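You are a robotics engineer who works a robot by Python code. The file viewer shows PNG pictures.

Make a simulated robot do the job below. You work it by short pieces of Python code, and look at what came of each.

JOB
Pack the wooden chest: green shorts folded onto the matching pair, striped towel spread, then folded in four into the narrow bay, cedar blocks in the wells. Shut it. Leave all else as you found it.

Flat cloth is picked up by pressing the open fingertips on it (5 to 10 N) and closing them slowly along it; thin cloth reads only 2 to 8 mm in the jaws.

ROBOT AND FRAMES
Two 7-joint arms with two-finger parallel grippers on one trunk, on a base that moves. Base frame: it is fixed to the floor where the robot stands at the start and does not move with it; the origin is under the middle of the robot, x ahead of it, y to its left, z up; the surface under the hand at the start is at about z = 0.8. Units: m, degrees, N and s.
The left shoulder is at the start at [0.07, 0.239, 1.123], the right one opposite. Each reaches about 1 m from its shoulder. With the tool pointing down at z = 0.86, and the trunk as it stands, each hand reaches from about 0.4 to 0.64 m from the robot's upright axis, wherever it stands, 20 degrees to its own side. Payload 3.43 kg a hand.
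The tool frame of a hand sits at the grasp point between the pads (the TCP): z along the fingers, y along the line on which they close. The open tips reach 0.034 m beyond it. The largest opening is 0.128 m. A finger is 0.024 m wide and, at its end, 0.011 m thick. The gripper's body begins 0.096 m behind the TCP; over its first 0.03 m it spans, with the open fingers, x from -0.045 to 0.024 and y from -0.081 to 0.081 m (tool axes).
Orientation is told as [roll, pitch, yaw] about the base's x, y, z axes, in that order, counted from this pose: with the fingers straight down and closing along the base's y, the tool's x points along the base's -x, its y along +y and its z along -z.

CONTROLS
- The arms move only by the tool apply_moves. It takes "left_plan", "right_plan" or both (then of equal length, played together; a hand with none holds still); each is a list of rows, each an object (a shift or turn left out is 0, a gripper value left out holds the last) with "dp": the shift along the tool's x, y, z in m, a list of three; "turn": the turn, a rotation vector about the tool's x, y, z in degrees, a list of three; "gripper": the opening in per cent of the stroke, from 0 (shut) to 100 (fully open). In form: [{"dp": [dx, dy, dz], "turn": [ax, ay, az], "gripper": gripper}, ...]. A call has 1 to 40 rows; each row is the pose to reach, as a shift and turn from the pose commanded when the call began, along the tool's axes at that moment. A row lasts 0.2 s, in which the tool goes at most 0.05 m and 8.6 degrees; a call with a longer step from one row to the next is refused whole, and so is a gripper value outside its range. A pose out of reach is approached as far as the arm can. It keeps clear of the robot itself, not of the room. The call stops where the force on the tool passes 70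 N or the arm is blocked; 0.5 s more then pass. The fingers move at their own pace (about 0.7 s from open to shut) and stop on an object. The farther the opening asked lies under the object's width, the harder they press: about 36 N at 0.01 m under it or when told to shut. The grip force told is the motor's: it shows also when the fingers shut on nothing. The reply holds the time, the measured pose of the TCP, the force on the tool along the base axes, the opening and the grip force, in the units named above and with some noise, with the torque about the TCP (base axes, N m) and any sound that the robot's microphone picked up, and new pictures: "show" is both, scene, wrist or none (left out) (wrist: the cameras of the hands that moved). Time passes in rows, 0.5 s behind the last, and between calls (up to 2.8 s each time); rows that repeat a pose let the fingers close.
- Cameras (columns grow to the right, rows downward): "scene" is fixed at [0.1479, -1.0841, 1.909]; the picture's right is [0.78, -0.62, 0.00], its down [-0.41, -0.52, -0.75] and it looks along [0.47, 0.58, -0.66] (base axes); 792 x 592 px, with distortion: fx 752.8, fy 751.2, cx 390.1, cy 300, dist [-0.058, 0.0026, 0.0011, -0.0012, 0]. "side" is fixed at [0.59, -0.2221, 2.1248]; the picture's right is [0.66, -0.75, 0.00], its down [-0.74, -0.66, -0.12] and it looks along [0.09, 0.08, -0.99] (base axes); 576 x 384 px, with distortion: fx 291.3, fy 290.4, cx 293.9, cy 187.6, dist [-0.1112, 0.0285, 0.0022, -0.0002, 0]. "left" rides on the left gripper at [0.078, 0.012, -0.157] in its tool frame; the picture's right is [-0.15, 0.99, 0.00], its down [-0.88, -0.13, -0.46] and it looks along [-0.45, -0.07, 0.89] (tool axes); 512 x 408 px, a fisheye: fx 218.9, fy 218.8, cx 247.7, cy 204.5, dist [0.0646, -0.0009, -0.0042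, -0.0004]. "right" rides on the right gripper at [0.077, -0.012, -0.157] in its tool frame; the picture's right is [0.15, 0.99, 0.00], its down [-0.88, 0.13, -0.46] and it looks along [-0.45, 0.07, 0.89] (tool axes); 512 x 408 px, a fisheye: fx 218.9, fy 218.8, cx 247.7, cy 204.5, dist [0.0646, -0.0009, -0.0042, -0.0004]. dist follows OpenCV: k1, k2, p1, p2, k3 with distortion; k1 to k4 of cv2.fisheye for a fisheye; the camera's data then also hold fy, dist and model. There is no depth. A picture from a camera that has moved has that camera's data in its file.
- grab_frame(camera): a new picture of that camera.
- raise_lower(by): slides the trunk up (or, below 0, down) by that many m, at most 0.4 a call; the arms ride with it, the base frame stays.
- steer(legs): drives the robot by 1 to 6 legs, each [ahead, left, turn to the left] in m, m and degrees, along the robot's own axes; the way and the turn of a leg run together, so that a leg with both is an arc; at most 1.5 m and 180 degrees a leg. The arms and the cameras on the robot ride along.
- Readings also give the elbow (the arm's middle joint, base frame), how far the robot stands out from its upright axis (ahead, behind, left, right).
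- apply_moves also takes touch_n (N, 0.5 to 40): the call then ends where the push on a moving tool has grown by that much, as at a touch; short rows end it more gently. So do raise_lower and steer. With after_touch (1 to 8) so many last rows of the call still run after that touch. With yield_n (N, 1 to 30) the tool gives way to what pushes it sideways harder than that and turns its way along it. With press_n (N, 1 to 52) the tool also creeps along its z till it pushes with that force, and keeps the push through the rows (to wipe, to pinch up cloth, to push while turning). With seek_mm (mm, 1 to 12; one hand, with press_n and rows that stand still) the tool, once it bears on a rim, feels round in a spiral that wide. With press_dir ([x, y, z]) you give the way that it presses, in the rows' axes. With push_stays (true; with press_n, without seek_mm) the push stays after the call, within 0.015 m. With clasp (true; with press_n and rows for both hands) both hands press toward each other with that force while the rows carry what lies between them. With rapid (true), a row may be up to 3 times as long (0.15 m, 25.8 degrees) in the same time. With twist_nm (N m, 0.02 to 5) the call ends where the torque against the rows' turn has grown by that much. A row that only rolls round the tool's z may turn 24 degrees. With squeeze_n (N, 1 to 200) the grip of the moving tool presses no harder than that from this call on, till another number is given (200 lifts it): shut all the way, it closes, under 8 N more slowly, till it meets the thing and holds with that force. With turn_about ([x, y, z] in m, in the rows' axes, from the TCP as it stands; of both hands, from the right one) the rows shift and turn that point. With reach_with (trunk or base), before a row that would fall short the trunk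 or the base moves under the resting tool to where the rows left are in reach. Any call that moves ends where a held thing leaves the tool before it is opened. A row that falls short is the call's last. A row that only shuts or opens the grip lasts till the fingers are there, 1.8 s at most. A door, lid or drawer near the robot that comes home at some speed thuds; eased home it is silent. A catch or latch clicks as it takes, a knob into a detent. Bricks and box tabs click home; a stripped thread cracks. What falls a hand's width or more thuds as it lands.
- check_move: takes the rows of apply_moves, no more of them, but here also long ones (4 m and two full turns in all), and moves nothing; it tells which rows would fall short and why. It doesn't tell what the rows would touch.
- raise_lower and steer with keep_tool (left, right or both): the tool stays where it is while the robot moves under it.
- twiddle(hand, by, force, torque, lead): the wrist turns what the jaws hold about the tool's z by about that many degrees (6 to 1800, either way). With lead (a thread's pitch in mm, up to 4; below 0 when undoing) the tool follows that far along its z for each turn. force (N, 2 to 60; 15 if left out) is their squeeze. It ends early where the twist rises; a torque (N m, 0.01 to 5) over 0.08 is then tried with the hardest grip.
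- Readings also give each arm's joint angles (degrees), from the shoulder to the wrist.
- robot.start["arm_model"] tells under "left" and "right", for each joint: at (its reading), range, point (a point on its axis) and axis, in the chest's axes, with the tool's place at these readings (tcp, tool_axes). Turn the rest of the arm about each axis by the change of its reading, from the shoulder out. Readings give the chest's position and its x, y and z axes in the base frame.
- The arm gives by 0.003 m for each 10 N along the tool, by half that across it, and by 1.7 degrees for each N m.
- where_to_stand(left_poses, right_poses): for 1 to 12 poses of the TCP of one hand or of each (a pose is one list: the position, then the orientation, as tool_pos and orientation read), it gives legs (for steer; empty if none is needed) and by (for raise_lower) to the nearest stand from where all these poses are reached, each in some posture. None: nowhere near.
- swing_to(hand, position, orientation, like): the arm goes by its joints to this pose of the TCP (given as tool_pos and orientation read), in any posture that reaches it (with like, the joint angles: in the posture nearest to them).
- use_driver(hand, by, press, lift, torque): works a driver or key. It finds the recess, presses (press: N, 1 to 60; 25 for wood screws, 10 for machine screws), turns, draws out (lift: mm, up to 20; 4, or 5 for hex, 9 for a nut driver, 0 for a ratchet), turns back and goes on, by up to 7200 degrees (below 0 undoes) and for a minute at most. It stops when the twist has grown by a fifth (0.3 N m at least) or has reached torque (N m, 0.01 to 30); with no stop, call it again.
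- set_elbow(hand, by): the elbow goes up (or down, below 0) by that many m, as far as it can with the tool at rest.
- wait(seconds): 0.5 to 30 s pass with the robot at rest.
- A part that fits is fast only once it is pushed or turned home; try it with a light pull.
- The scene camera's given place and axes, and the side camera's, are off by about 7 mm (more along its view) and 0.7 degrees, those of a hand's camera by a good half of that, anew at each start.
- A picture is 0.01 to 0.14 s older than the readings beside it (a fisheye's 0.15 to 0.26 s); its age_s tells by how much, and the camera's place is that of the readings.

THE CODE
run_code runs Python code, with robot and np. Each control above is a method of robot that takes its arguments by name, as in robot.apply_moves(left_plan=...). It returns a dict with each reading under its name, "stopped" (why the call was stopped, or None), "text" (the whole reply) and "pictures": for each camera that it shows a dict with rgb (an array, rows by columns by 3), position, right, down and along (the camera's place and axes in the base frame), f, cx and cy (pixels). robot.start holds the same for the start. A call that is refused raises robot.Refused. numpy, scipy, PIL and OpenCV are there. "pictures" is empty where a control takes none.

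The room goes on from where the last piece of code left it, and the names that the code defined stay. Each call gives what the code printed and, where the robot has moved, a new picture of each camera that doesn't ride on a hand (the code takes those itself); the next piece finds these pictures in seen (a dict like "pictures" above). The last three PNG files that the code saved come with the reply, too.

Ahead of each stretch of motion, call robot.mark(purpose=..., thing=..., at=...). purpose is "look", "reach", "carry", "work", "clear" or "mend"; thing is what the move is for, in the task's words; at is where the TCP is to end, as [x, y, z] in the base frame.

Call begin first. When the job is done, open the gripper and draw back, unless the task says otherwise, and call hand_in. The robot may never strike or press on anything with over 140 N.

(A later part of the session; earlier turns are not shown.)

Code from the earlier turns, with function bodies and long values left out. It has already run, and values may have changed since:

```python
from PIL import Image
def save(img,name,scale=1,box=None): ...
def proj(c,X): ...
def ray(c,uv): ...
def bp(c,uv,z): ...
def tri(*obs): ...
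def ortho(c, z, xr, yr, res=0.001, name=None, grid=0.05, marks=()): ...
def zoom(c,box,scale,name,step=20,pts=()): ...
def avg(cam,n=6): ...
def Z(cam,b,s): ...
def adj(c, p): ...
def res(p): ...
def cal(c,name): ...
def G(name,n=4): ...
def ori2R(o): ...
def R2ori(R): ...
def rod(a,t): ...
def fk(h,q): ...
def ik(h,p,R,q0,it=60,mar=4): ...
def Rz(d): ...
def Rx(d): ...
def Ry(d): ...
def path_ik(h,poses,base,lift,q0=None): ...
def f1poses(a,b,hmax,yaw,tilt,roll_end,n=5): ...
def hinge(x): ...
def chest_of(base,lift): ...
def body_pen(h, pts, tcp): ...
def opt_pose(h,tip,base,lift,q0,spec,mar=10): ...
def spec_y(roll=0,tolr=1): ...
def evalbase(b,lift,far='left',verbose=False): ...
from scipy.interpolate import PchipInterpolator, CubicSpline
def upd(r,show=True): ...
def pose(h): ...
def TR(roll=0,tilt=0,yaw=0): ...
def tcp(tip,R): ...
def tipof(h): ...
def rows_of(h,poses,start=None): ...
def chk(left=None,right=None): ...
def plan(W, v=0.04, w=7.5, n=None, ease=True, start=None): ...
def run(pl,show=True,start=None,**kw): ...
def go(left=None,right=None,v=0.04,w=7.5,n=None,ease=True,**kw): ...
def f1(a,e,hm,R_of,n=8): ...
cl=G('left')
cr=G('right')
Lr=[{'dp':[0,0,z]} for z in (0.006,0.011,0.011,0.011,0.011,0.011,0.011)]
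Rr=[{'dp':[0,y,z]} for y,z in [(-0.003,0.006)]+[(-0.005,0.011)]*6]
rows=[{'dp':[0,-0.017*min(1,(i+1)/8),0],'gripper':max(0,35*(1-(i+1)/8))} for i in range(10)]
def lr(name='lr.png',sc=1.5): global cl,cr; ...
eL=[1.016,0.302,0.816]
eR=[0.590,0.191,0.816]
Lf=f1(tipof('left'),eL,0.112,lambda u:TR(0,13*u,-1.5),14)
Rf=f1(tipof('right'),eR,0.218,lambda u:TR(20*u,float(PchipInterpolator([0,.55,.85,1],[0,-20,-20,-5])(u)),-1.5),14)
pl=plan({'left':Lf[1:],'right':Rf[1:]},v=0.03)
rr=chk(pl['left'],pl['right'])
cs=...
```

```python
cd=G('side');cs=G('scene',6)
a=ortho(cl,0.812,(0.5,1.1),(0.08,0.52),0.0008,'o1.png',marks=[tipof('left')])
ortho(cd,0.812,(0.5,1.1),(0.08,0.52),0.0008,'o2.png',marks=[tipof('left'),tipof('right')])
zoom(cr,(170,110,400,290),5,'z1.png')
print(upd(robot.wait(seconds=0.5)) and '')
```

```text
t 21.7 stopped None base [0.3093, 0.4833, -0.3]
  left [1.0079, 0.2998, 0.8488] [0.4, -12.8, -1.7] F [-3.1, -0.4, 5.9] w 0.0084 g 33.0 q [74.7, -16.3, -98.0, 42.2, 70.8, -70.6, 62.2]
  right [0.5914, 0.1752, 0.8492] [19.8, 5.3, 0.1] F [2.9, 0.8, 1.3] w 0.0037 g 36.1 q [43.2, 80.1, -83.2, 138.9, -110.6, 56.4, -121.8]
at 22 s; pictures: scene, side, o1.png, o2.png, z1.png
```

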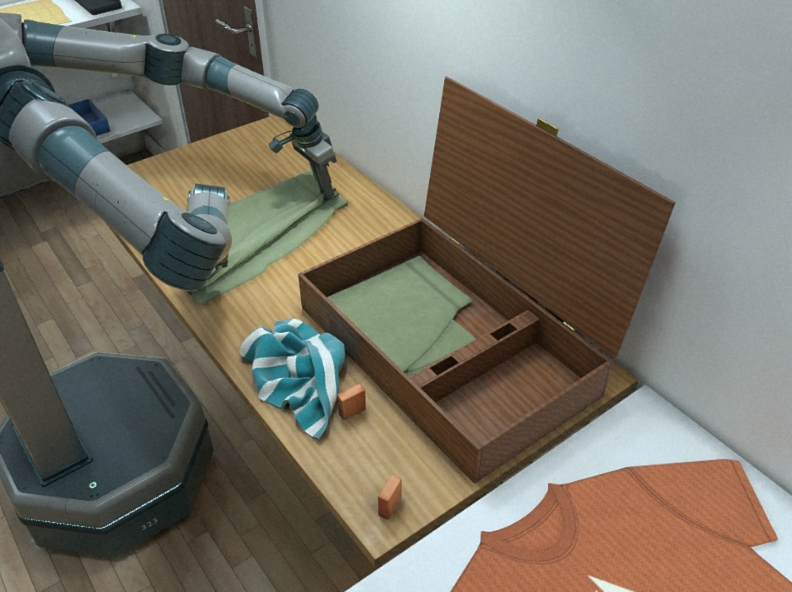

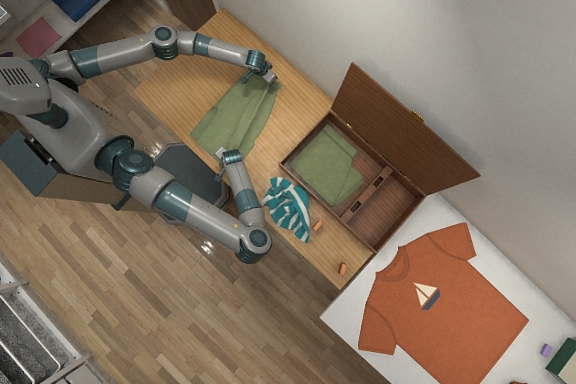

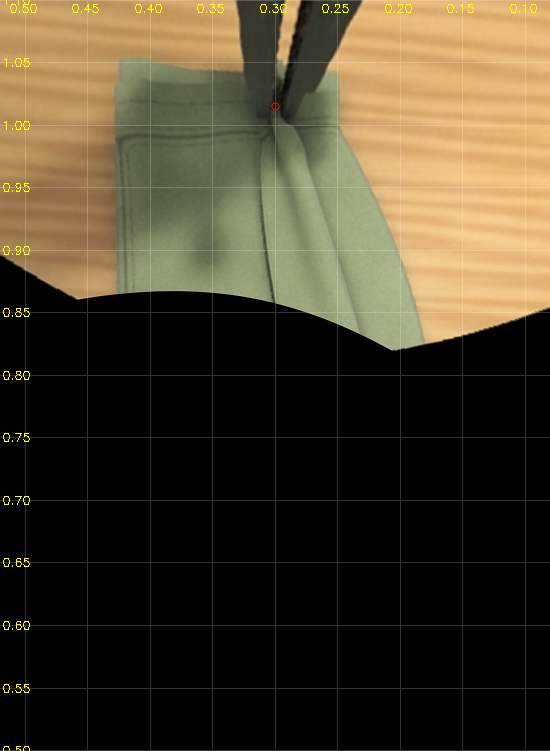

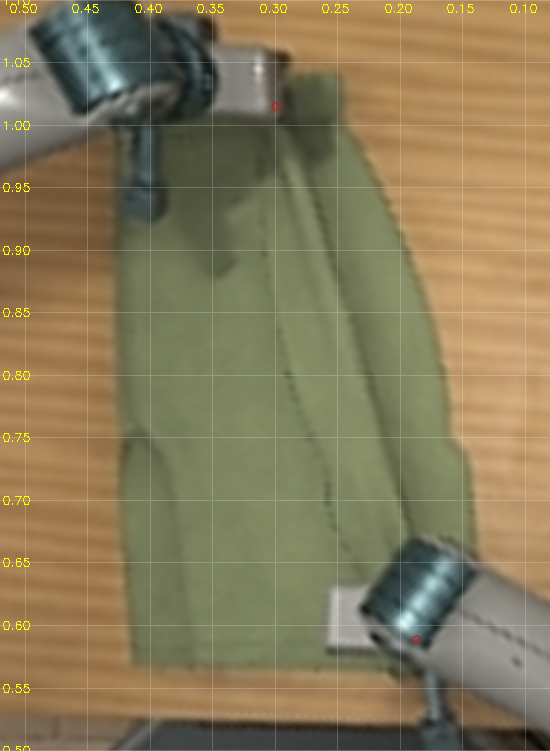

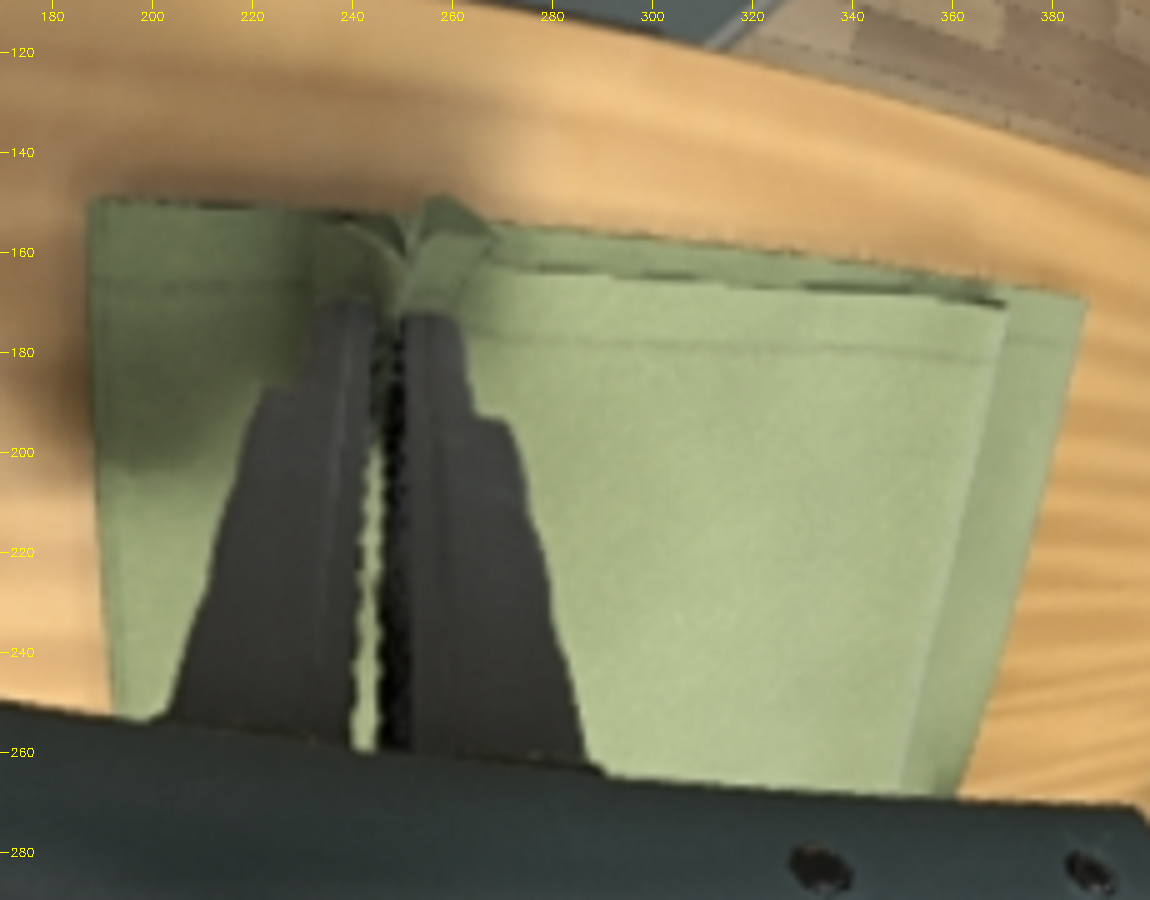

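```python
def quarter(c,e,h,Rf_,n=5):
    o=[]
    for th in np.linspace(0,np.pi/2,n+1):
        u=np.sin(th);tip=np.array(c)*(1-u)+np.array(e)*u;tip[2]=e[2]+(h-e[2])*np.cos(th);R=Rf_(u);o.append((tcp(tip,R),R))
    return o
RL=lambda u:TR(0,7+6*u,-1.5)
RR=lambda u:TR(10+10*u,float(PchipInterpolator([0,.7,1],[-20,-20,-8])(u)),-1.5)
upL=quarter([1.02,0.447,0],tipof('left'),0.924,RL)[::-1][1:];upR=quarter([0.599,0.455,0],tipof('right'),1.025,RR)[::-1][1:]
dnL=quarter([1.02,0.447,0],[1.018,0.331,0.821],0.924,RL)[1:];dnR=quarter([0.599,0.455,0],[0.593,0.237,0.820],1.025,RR)[1:]
p1=plan({'left':upL,'right':upR},v=0.035)
p2=plan({'left':dnL,'right':dnR},v=0.03,start={'left':upL[-1],'right':upR[-1]})
pl={h:p1[h]+p2[h] for h in p1}
print(len(pl['left']));rr=chk(pl['left'],pl['right'])
if 'every row' in rr['text']:
    robot.mark(purpose='mend',thing='green shorts',at=dnL[-1][0].tolist())
    run(pl);lr();cs=G('scene');cd=G('side')
    ortho(cd,0.808,(0.5,1.1),(0.08,0.52),0.0008,'o2.png',marks=[tipof('left'),tipof('right')])
    a=ortho(cl,0.808,(0.8,1.1),(0.08,0.52),0.0005,'o1.png',marks=[tipof('left')])
```

```text
26
every row is in reach
t 27.5 stopped None base [0.3094, 0.4833, -0.3]
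  left [1.0101, 0.3304, 0.8523] [0.3, -13.5, -1.4] F [-0.9, -2.1, 1.2] w 0.0084 g 33.6 q [76.1, -10.6, -99.4, 51.0, 70.6, -70.5, 66.2]
  right [0.5976, 0.2263, 0.851] [19.8, 8.3, 1.4] F [0.7, 0.1, 0.9] w 0.0037 g 36.0 q [45.5, 71.0, -82.8, 139.8, -110.7, 63.6, -113.7]
  >> ["left joints allow a turn about the tool's z of: [230.0, -110.0]", "right joints allow a turn about the tool's z of: [290.0, -60.0]"]
at 27 s; pictures: scene, side, lr.png, o2.png, o1.png
```

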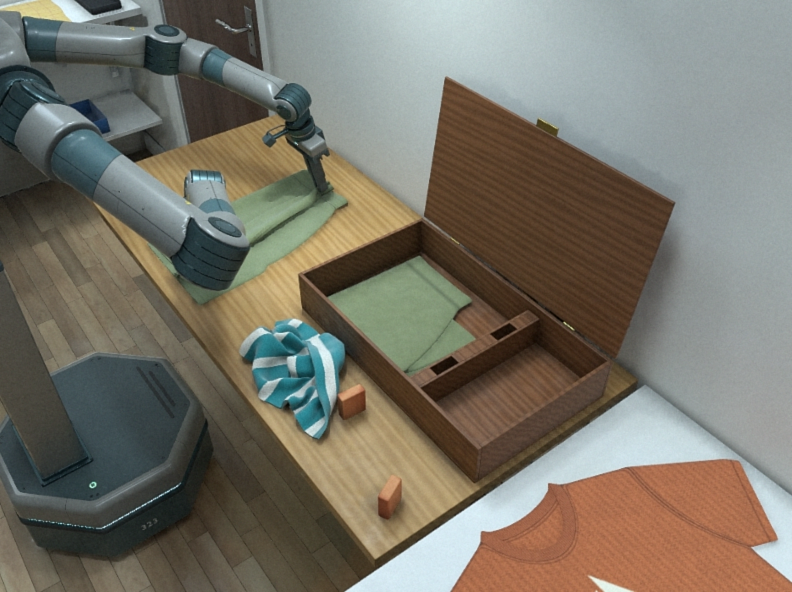

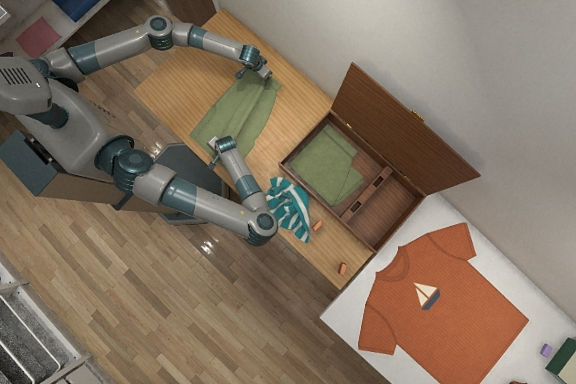

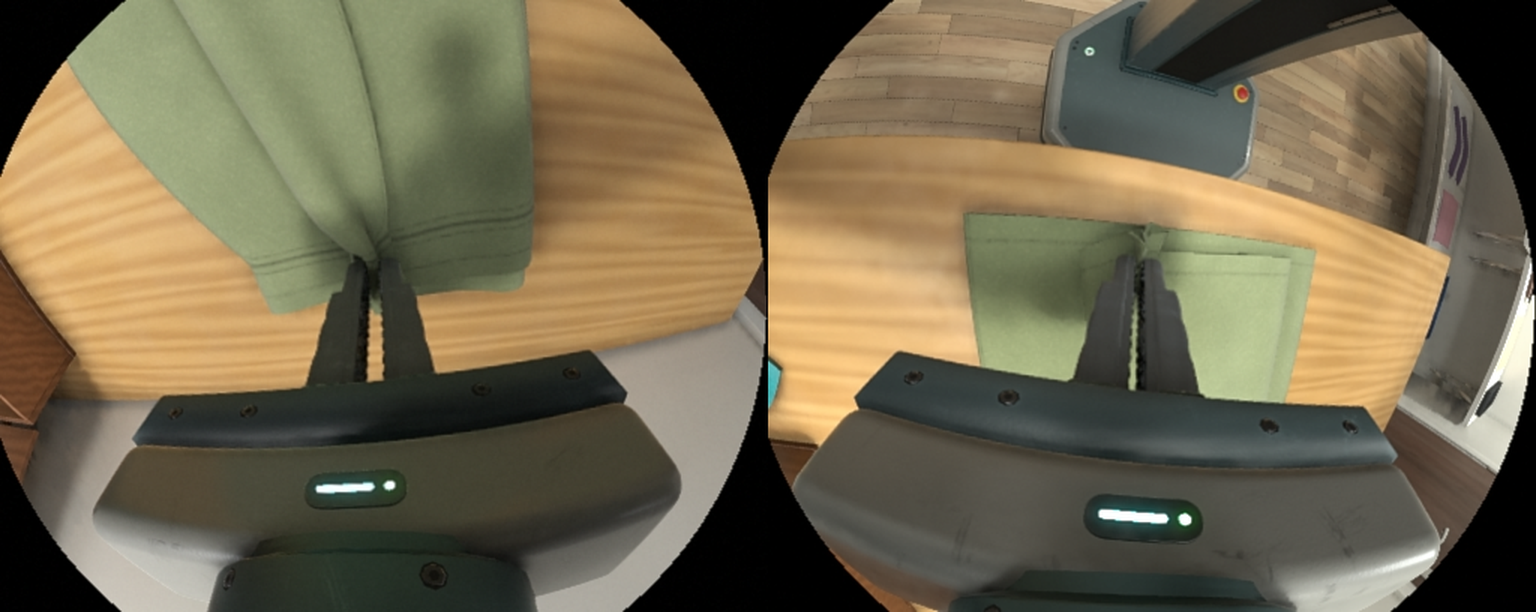

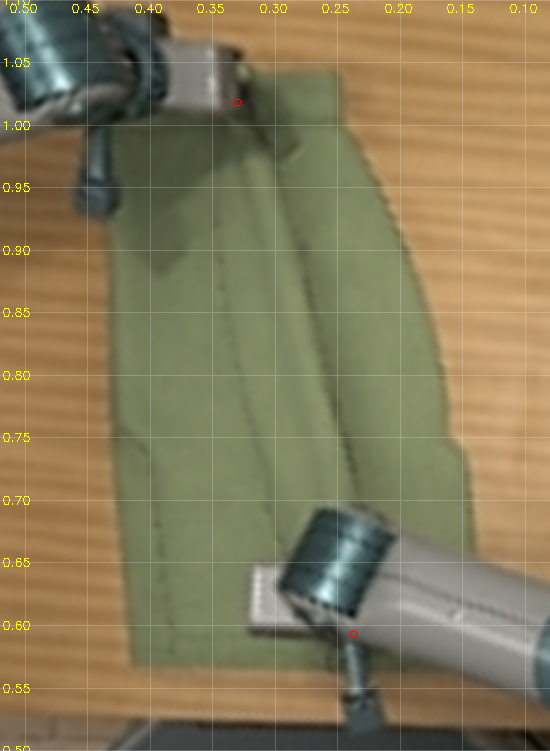

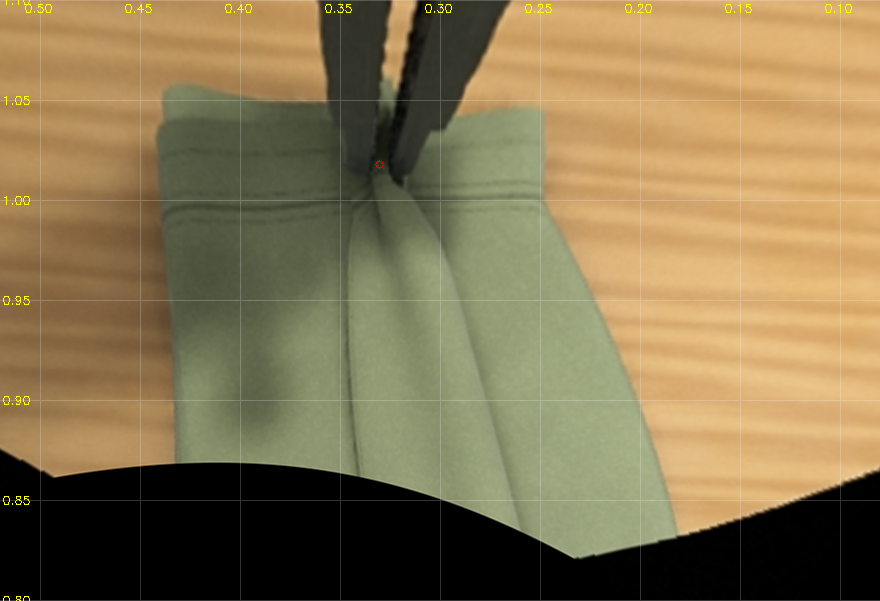

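```python
def W_(tip,R,g=None): return (tcp(tip,R),R,g)
Lw=[W_([1.018,0.319,0.820],TR(-5,13,-1.5),24),W_([1.016,0.29,0.821],TR(-12,13,-1.5),24),W_([1.014,0.235,0.821],TR(-18,13,-1.5),24),W_([1.0,0.225,0.86],TR(-20,13,-1.5),24),W_([0.96,0.27,0.93],TR(-15,13,-1.5),30)]
Rw=[W_([0.593,0.224,0.820],TR(5,-14,-1.5),24),W_([0.595,0.19,0.819],TR(-8,-18,-1.5),24),W_([0.595,0.115,0.819],TR(-10,-16,-1.5),24),W_([0.61,0.09,0.86],TR(-5,-16,-1.5),24),W_([0.68,0.08,0.93],TR(0,-8,-1.5),30)]
pa=plan({'left':Lw[:1],'right':Rw[:1]},n=3,ease=False)
pb=plan({'left':Lw[1:3],'right':Rw[1:3]},v=0.015,ease=False,start={'left':Lw[0][:2],'right':Rw[0][:2]})
pc=plan({'left':Lw[3:],'right':Rw[3:]},v=0.035,start={'left':Lw[2][:2],'right':Rw[2][:2]})
pl={h:pa[h]+[(p,R,24) for p,R,g in pb[h]+pc[h]] for h in pa}
print(len(pl['left']));rr=chk(pl['left'],pl['right'])
def look(xr=(0.5,1.1),yr=(0.0,0.52),z=0.806,res=0.0008):
    global cs,cd
    lr();cs=G('scene');cd=G('side')
    mk=[tipof('left'),tipof('right')]
    ortho(cd,z,xr,yr,res,'a.png',marks=mk);ortho(cs,z,xr,yr,res,'b.png',marks=mk)
    Image.fromarray(np.hstack([np.array(Image.open('a.png')),np.array(Image.open('b.png'))])).save('o.png')
    import os; os.remove('a.png');os.remove('b.png')
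if 'every row' in rr['text']:
    robot.mark(purpose='clear',thing='green shorts',at=Lw[-1][0].tolist())
    run(pl);look()
```

```text
17
every row is in reach
t 32.4 stopped None base [0.3094, 0.4833, -0.3]
  left [0.9534, 0.2805, 0.9615] [-15.2, -12.7, 1.8] F [0.5, -1.2, -0.3] w 0.0304 g 0.0 q [82.3, -3.1, -92.5, 74.9, 72.7, -68.9, 81.0]
  right [0.6842, 0.0817, 0.9628] [-0.3, 8.1, -1.9] F [-0.9, -0.1, -0.2] w 0.0307 g 0.1 q [65.4, 77.5, -75.9, 132.0, -94.3, 90.9, -124.2]
  >> ["left joints allow a turn about the tool's z of: [250.0, -120.0]", "right joints allow a turn about the tool's z of: [290.0, -40.0]"]
at 32 s; pictures: scene, side, lr.png, o.png
```

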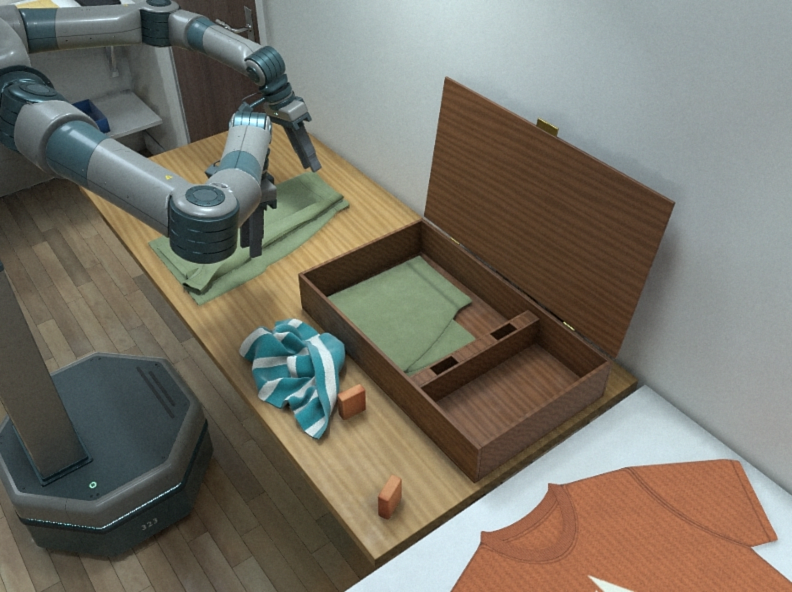

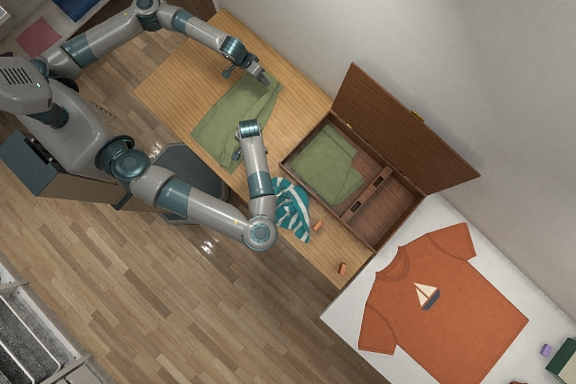

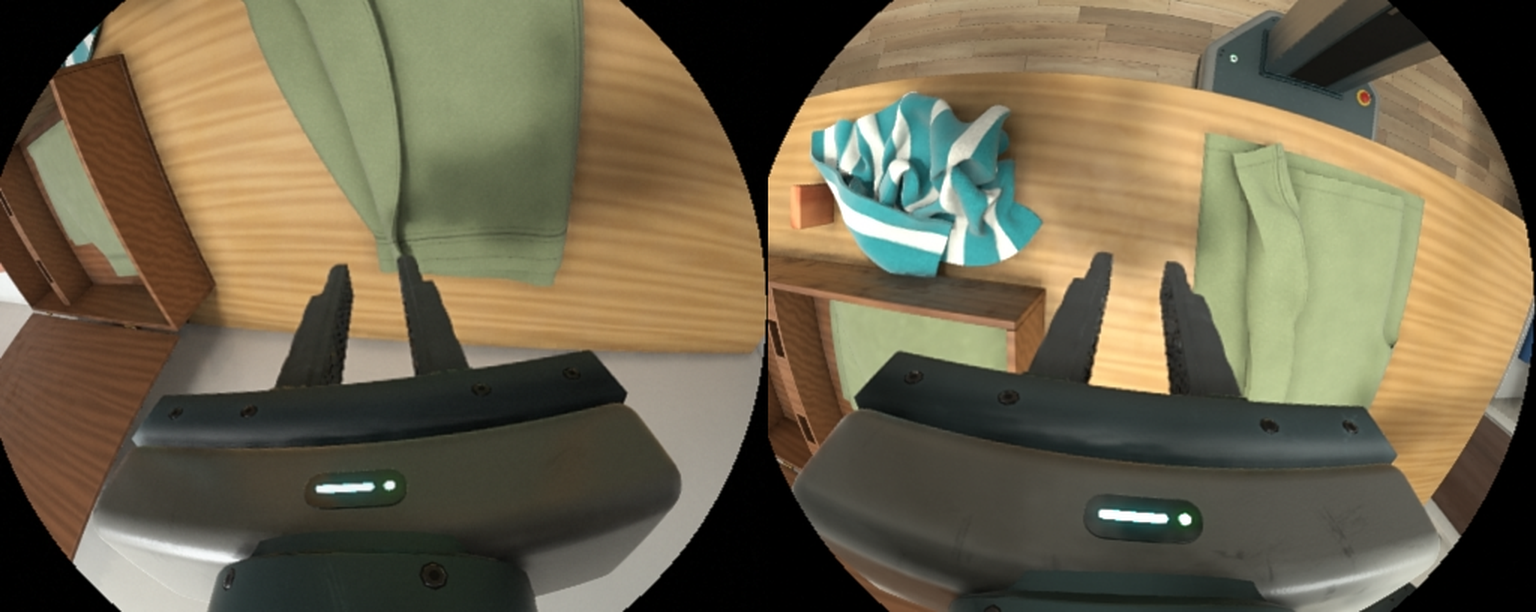

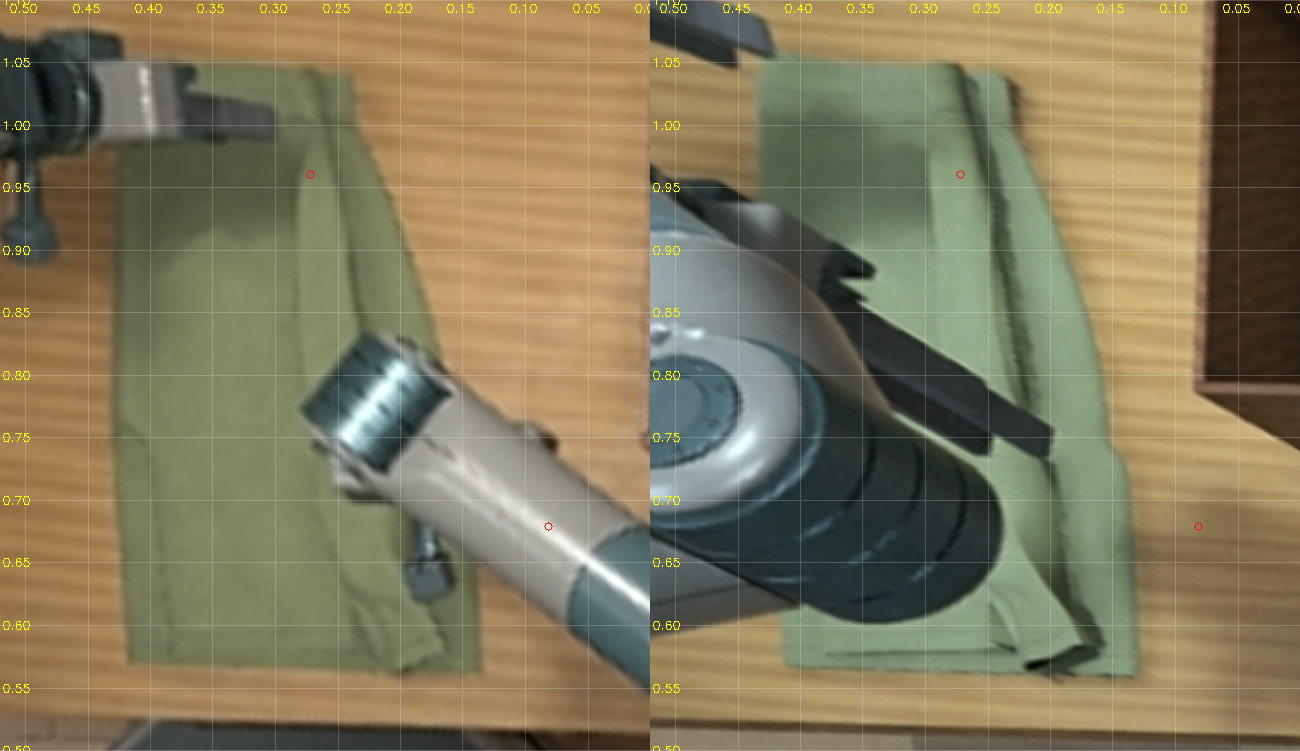

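```python
cl=G('left',8);cr=G('right',8);cs=G('scene',8)
zoom(cr,(270,70,460,280),5,'z1.png')
ortho(cr,0.81,(0.54,0.9),(0.08,0.46),0.0004,'o1.png')
ortho(cl,0.81,(0.72,1.08),(0.08,0.46),0.0004,'o2.png')
```

```text
at 32 s; pictures: z1.png, o1.png, o2.png
```

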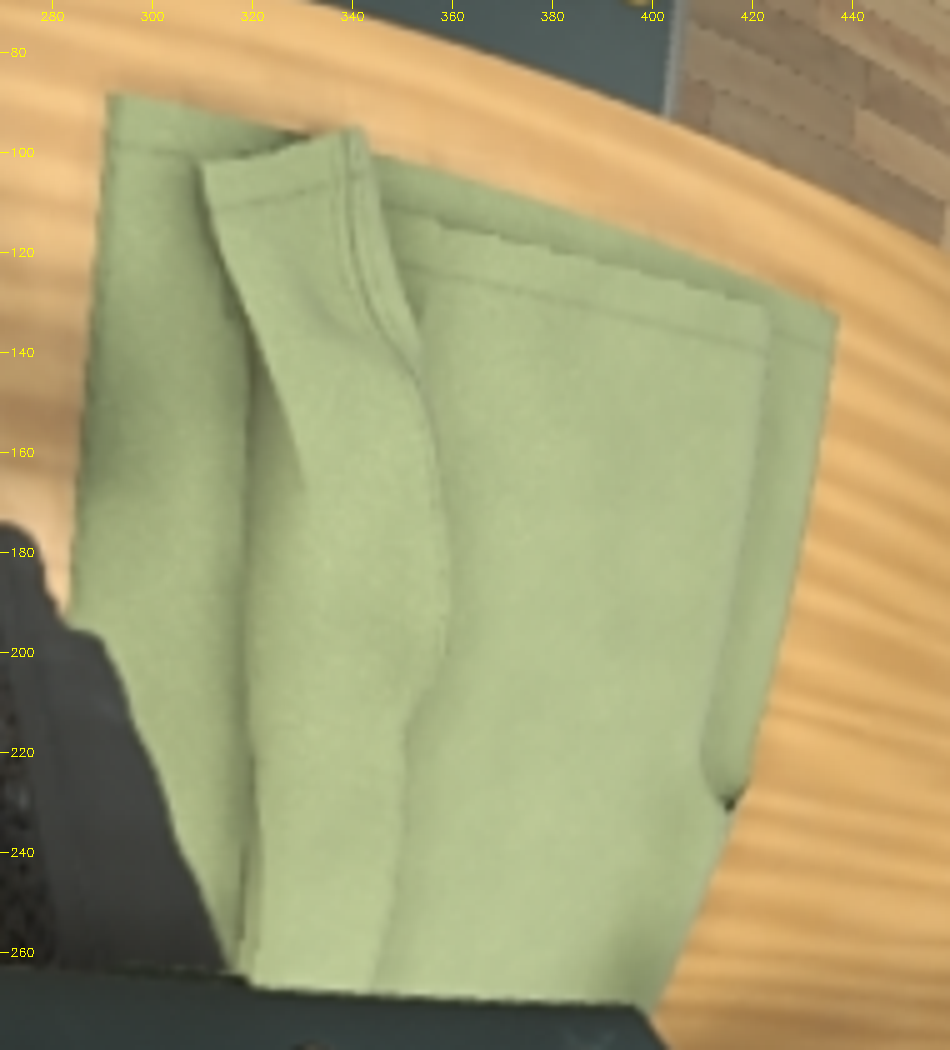

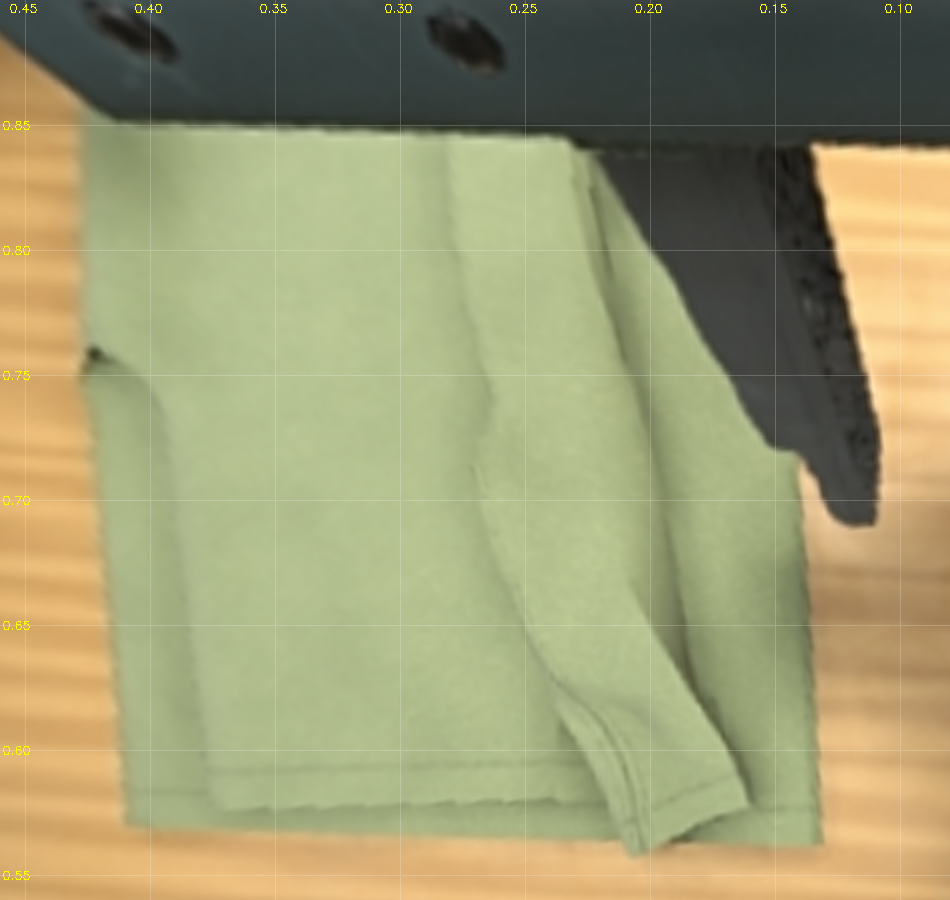

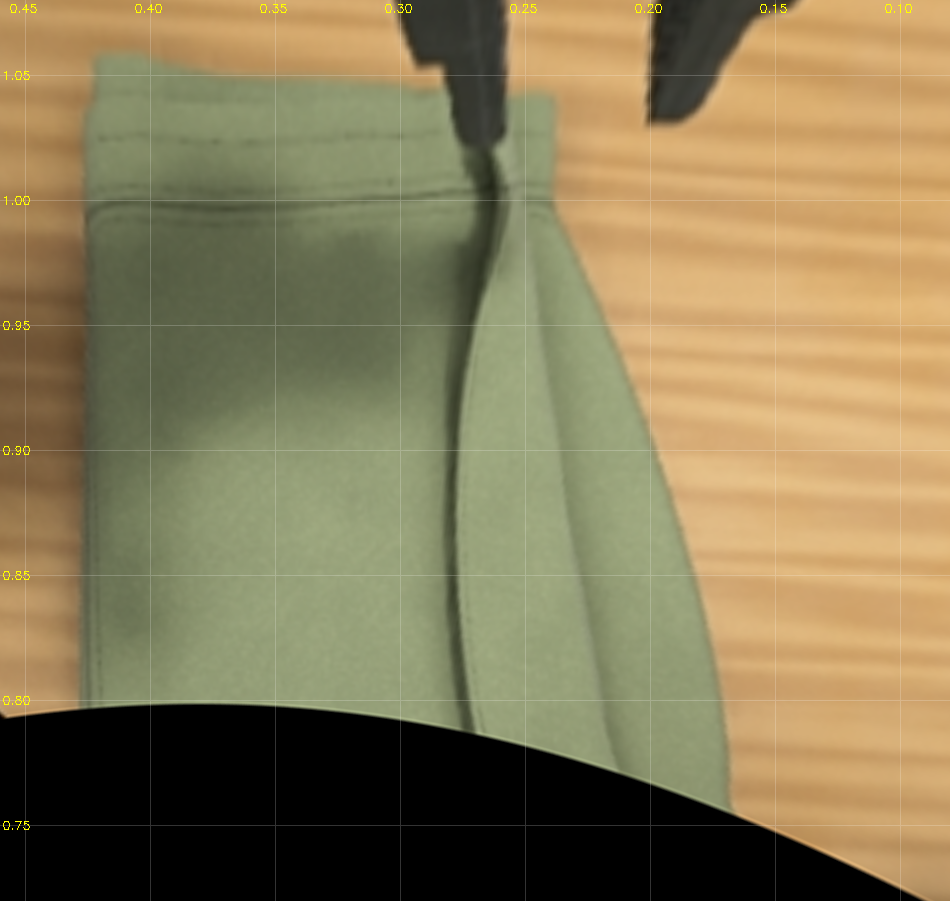

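```python
zoom(cs,(140,230,260,315),9,'z1.png',10)
zoom(cs,(260,160,360,260),9,'z2.png',10)
```

```text
at 32 s; pictures: z1.png, z2.png
```

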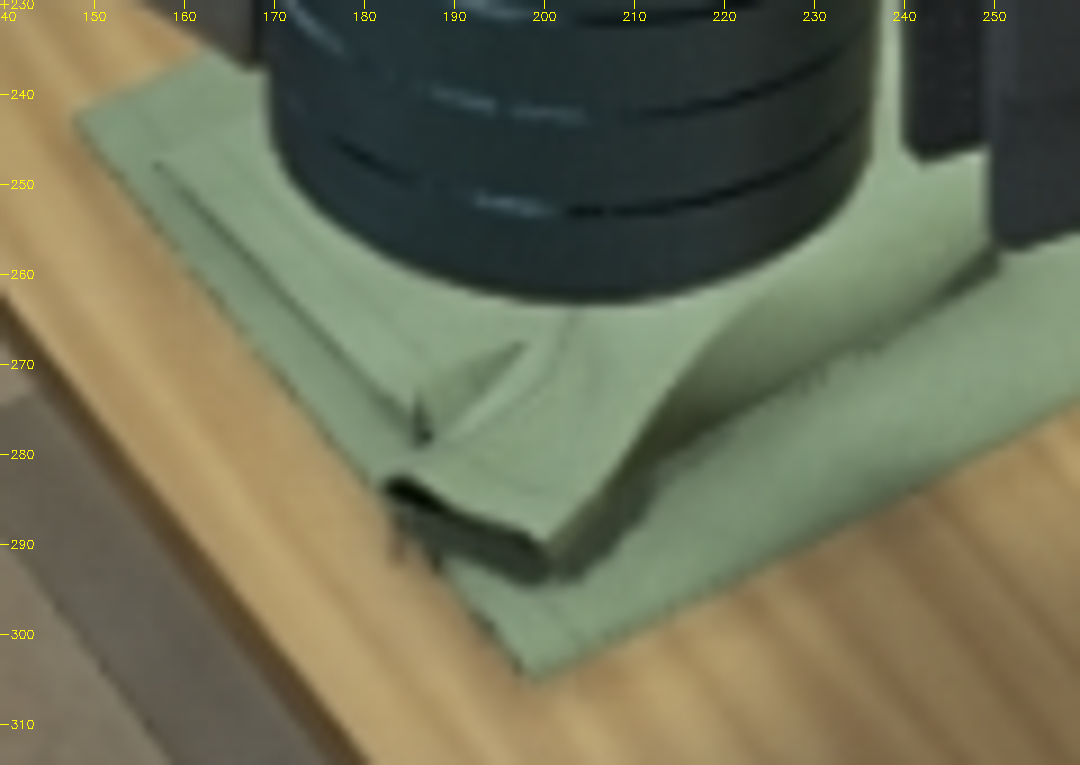

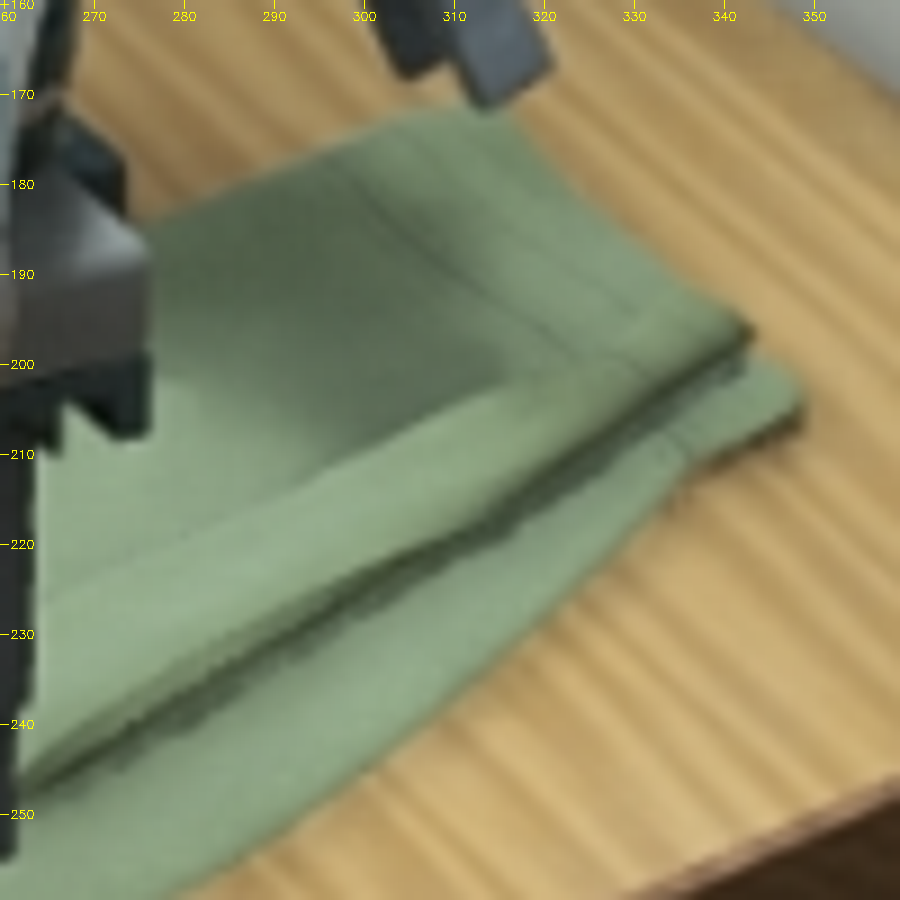

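```python
Ry9=TR(0,0,-91.5)
Rw=[W_([0.73,0.24,0.89],TR(0,0,-65),80),W_([0.738,0.305,0.835],Ry9,100),W_([0.738,0.305,0.8105],Ry9,100)]
Lw=[W_([0.90,0.50,0.96],TR(0,0,-55),35),W_([0.86,0.60,0.95],TR(0,0,-85),40),W_([0.855,0.605,0.95],Ry9,40)]
pa=plan({'left':Lw,'right':Rw})
S=[W_([0.736,0.20,0.8105],Ry9),W_([0.734,0.105,0.811],Ry9),W_([0.75,0.09,0.85],Ry9),W_([0.785,0.15,0.90],Ry9)]
pb=plan({'right':S[:2]},v=0.018,start={'right':Rw[-1][:2]})['right']
pc=plan({'right':S[2:]},v=0.035,start={'right':S[1][:2]})['right']
pl={'right':pa['right']+pb+pc,'left':pa['left']+[pa['left'][-1]]*len(pb+pc)}
print(len(pl['left']));rr=chk(pl['left'],pl['right'])
if 'every row' in rr['text']:
    robot.mark(purpose='mend',thing='green shorts',at=S[-1][0].tolist())
    run(pl);look()
```

```text
35
every row is in reach
t 40.0 stopped None base [0.3094, 0.4833, -0.3]
  left [0.8535, 0.6051, 0.9845] [0.0, 0.1, -91.4] F [0.2, -0.3, -0.7] w 0.0496 g 0.1 q [89.1, 33.0, -96.8, 111.9, 86.3, -83.5, -12.1]
  right [0.7845, 0.1502, 0.9342] [0.0, 0.1, -91.2] F [-0.2, -0.1, -0.7] w 0.1259 g 0.0 q [63.8, 62.5, -74.5, 123.6, -104.4, 89.7, -29.6]
  >> ["left joints allow a turn about the tool's z of: [160.0, -180.0]", "right joints allow a turn about the tool's z of: [200.0, -140.0]"]
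at 40 s; pictures: scene, side, lr.png, o.png
```

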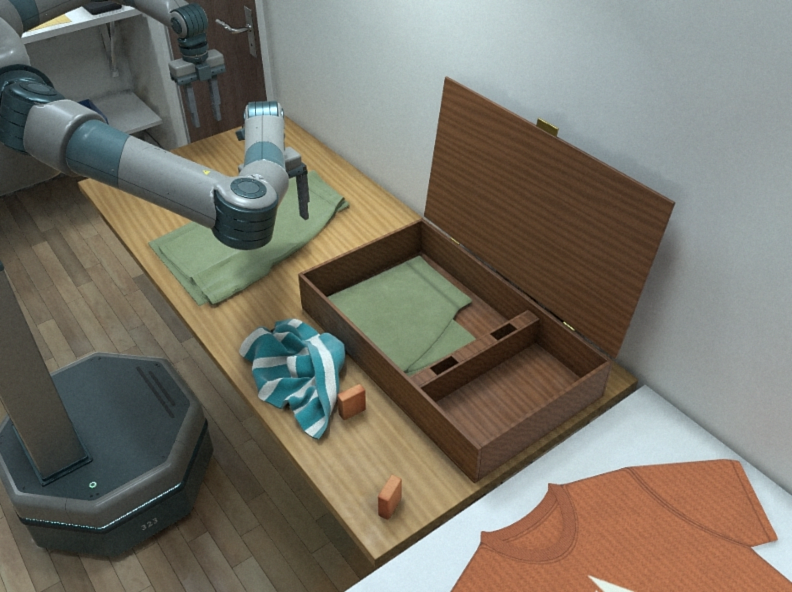

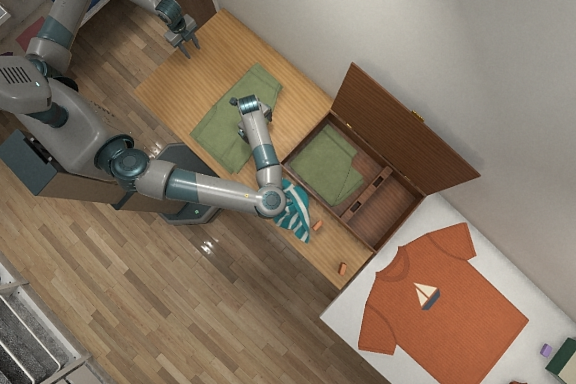

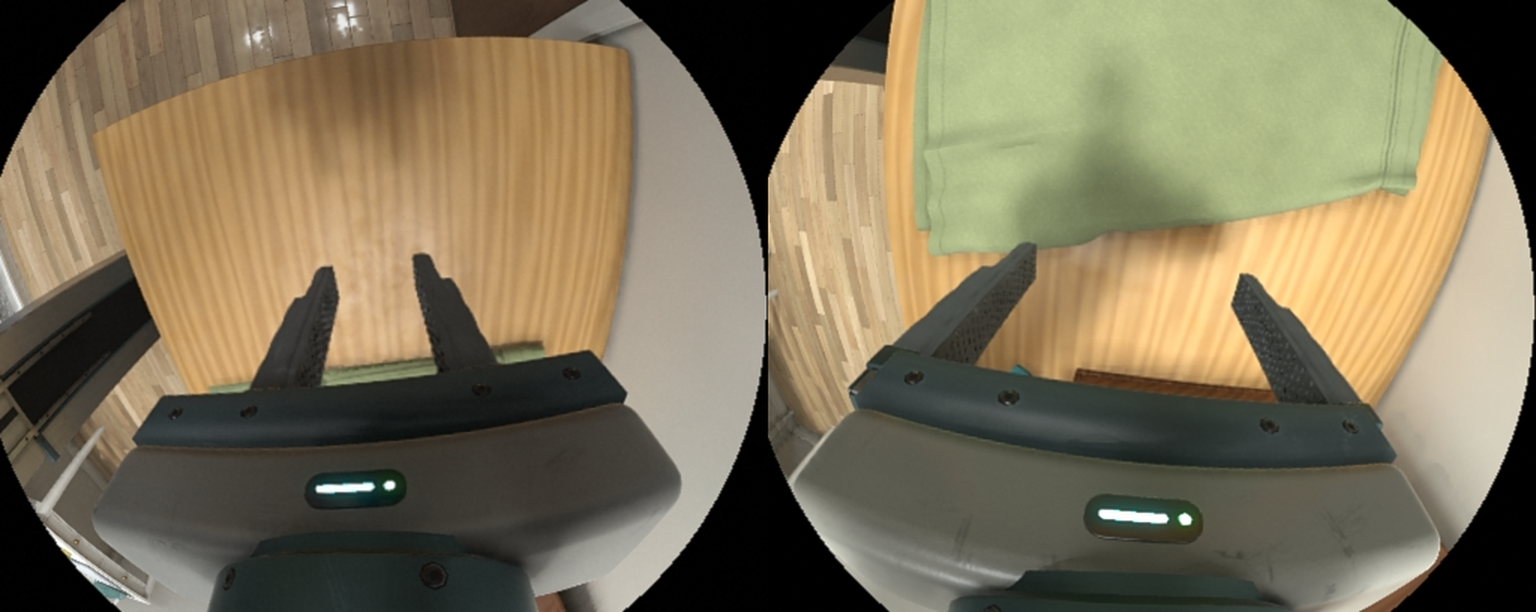

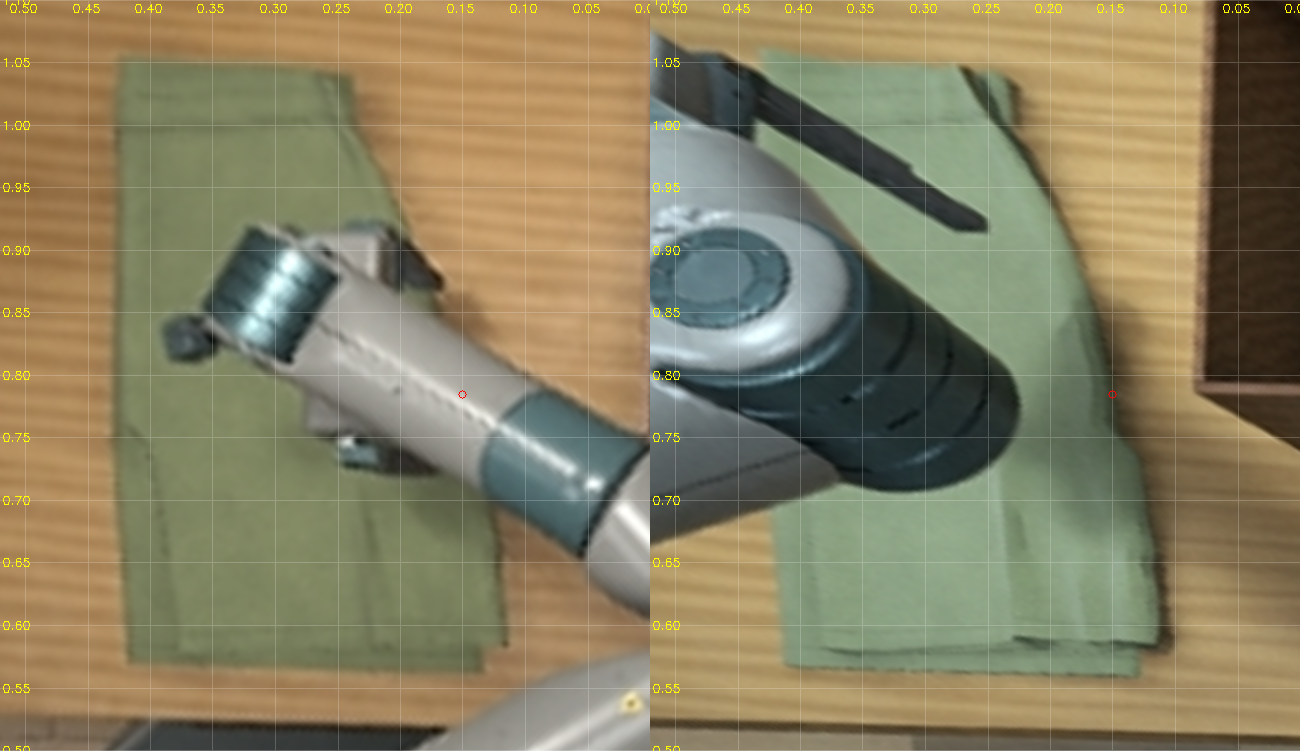

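```python
aL=np.array([0.809,0.403,0.818]);aR=np.array([0.804,0.182,0.818])
pl=plan({'left':[W_(aL+[0.005,0.025,0.05],Ry9,50),W_(aL,Ry9,50)],'right':[W_(aR+[-0.003,-0.004,0.035],Ry9,50),W_(aR,Ry9,50)]})
rr=chk(pl['left'],pl['right'])
def press(hands,n=7,dz=0.006,k=6):
    rows=[{'dp':[0,0,dz*min(1,(i+1)/2)]} for i in range(k)]
    return upd(robot.apply_moves(**{h+'_plan':rows for h in hands},press_n=n))
def pinch(hands,g0,n=7,k=10,dy={},hold=3):
    return upd(robot.apply_moves(**{h+'_plan':[{'dp':[0,dy.get(h,0)*min(1,(i+1)/k),0],'gripper':max(0,g0*(1-(i+1)/k))} for i in range(k+hold)] for h in hands},press_n=n))
if 'every row' in rr['text']:
    robot.mark(purpose='reach',thing='green shorts',at=tcp(aL-[0,0,.011],Ry9).tolist())
    run(pl);press(['left','right'],8);look()
```

```text
every row is in reach
t 42.1 stopped None base [0.3093, 0.4833, -0.3]
  left [0.8089, 0.4029, 0.8519] [0.0, -0.2, -91.2] F [0.3, 0.0, -0.2] w 0.0645 g 0.0 q [77.1, 6.0, -102.5, 96.5, 75.2, -77.7, 2.4]
  right [0.8042, 0.1823, 0.8522] [0.1, -0.1, -91.4] F [0.0, -0.6, -0.6] w 0.0639 g 0.1 q [57.9, 55.3, -77.9, 116.6, -112.9, 85.0, -28.4]
  >> ["left joints allow a turn about the tool's z of: [170.0, -190.0]", "right joints allow a turn about the tool's z of: [220.0, -150.0]"]
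t 43.6 stopped None base [0.3093, 0.4833, -0.3]
  left [0.8092, 0.4022, 0.8398] [0.1, -0.4, -91.4] F [-0.1, -0.8, 9.1] w 0.0645 g 0.1 q [76.0, 5.7, -103.1, 95.2, 74.1, -76.9, 1.6]
  right [0.8037, 0.1825, 0.8377] [0.0, 0.0, -91.4] F [0.1, -1.0, 10.0] w 0.0639 g 0.2 q [56.6, 54.8, -78.4, 115.1, -114.1, 83.6, -29.1]
  >> ["left joints allow a turn about the tool's z of: [170.0, -190.0]", "right joints allow a turn about the tool's z of: [220.0, -150.0]"]
at 44 s; pictures: scene, side, lr.png, o.png
```

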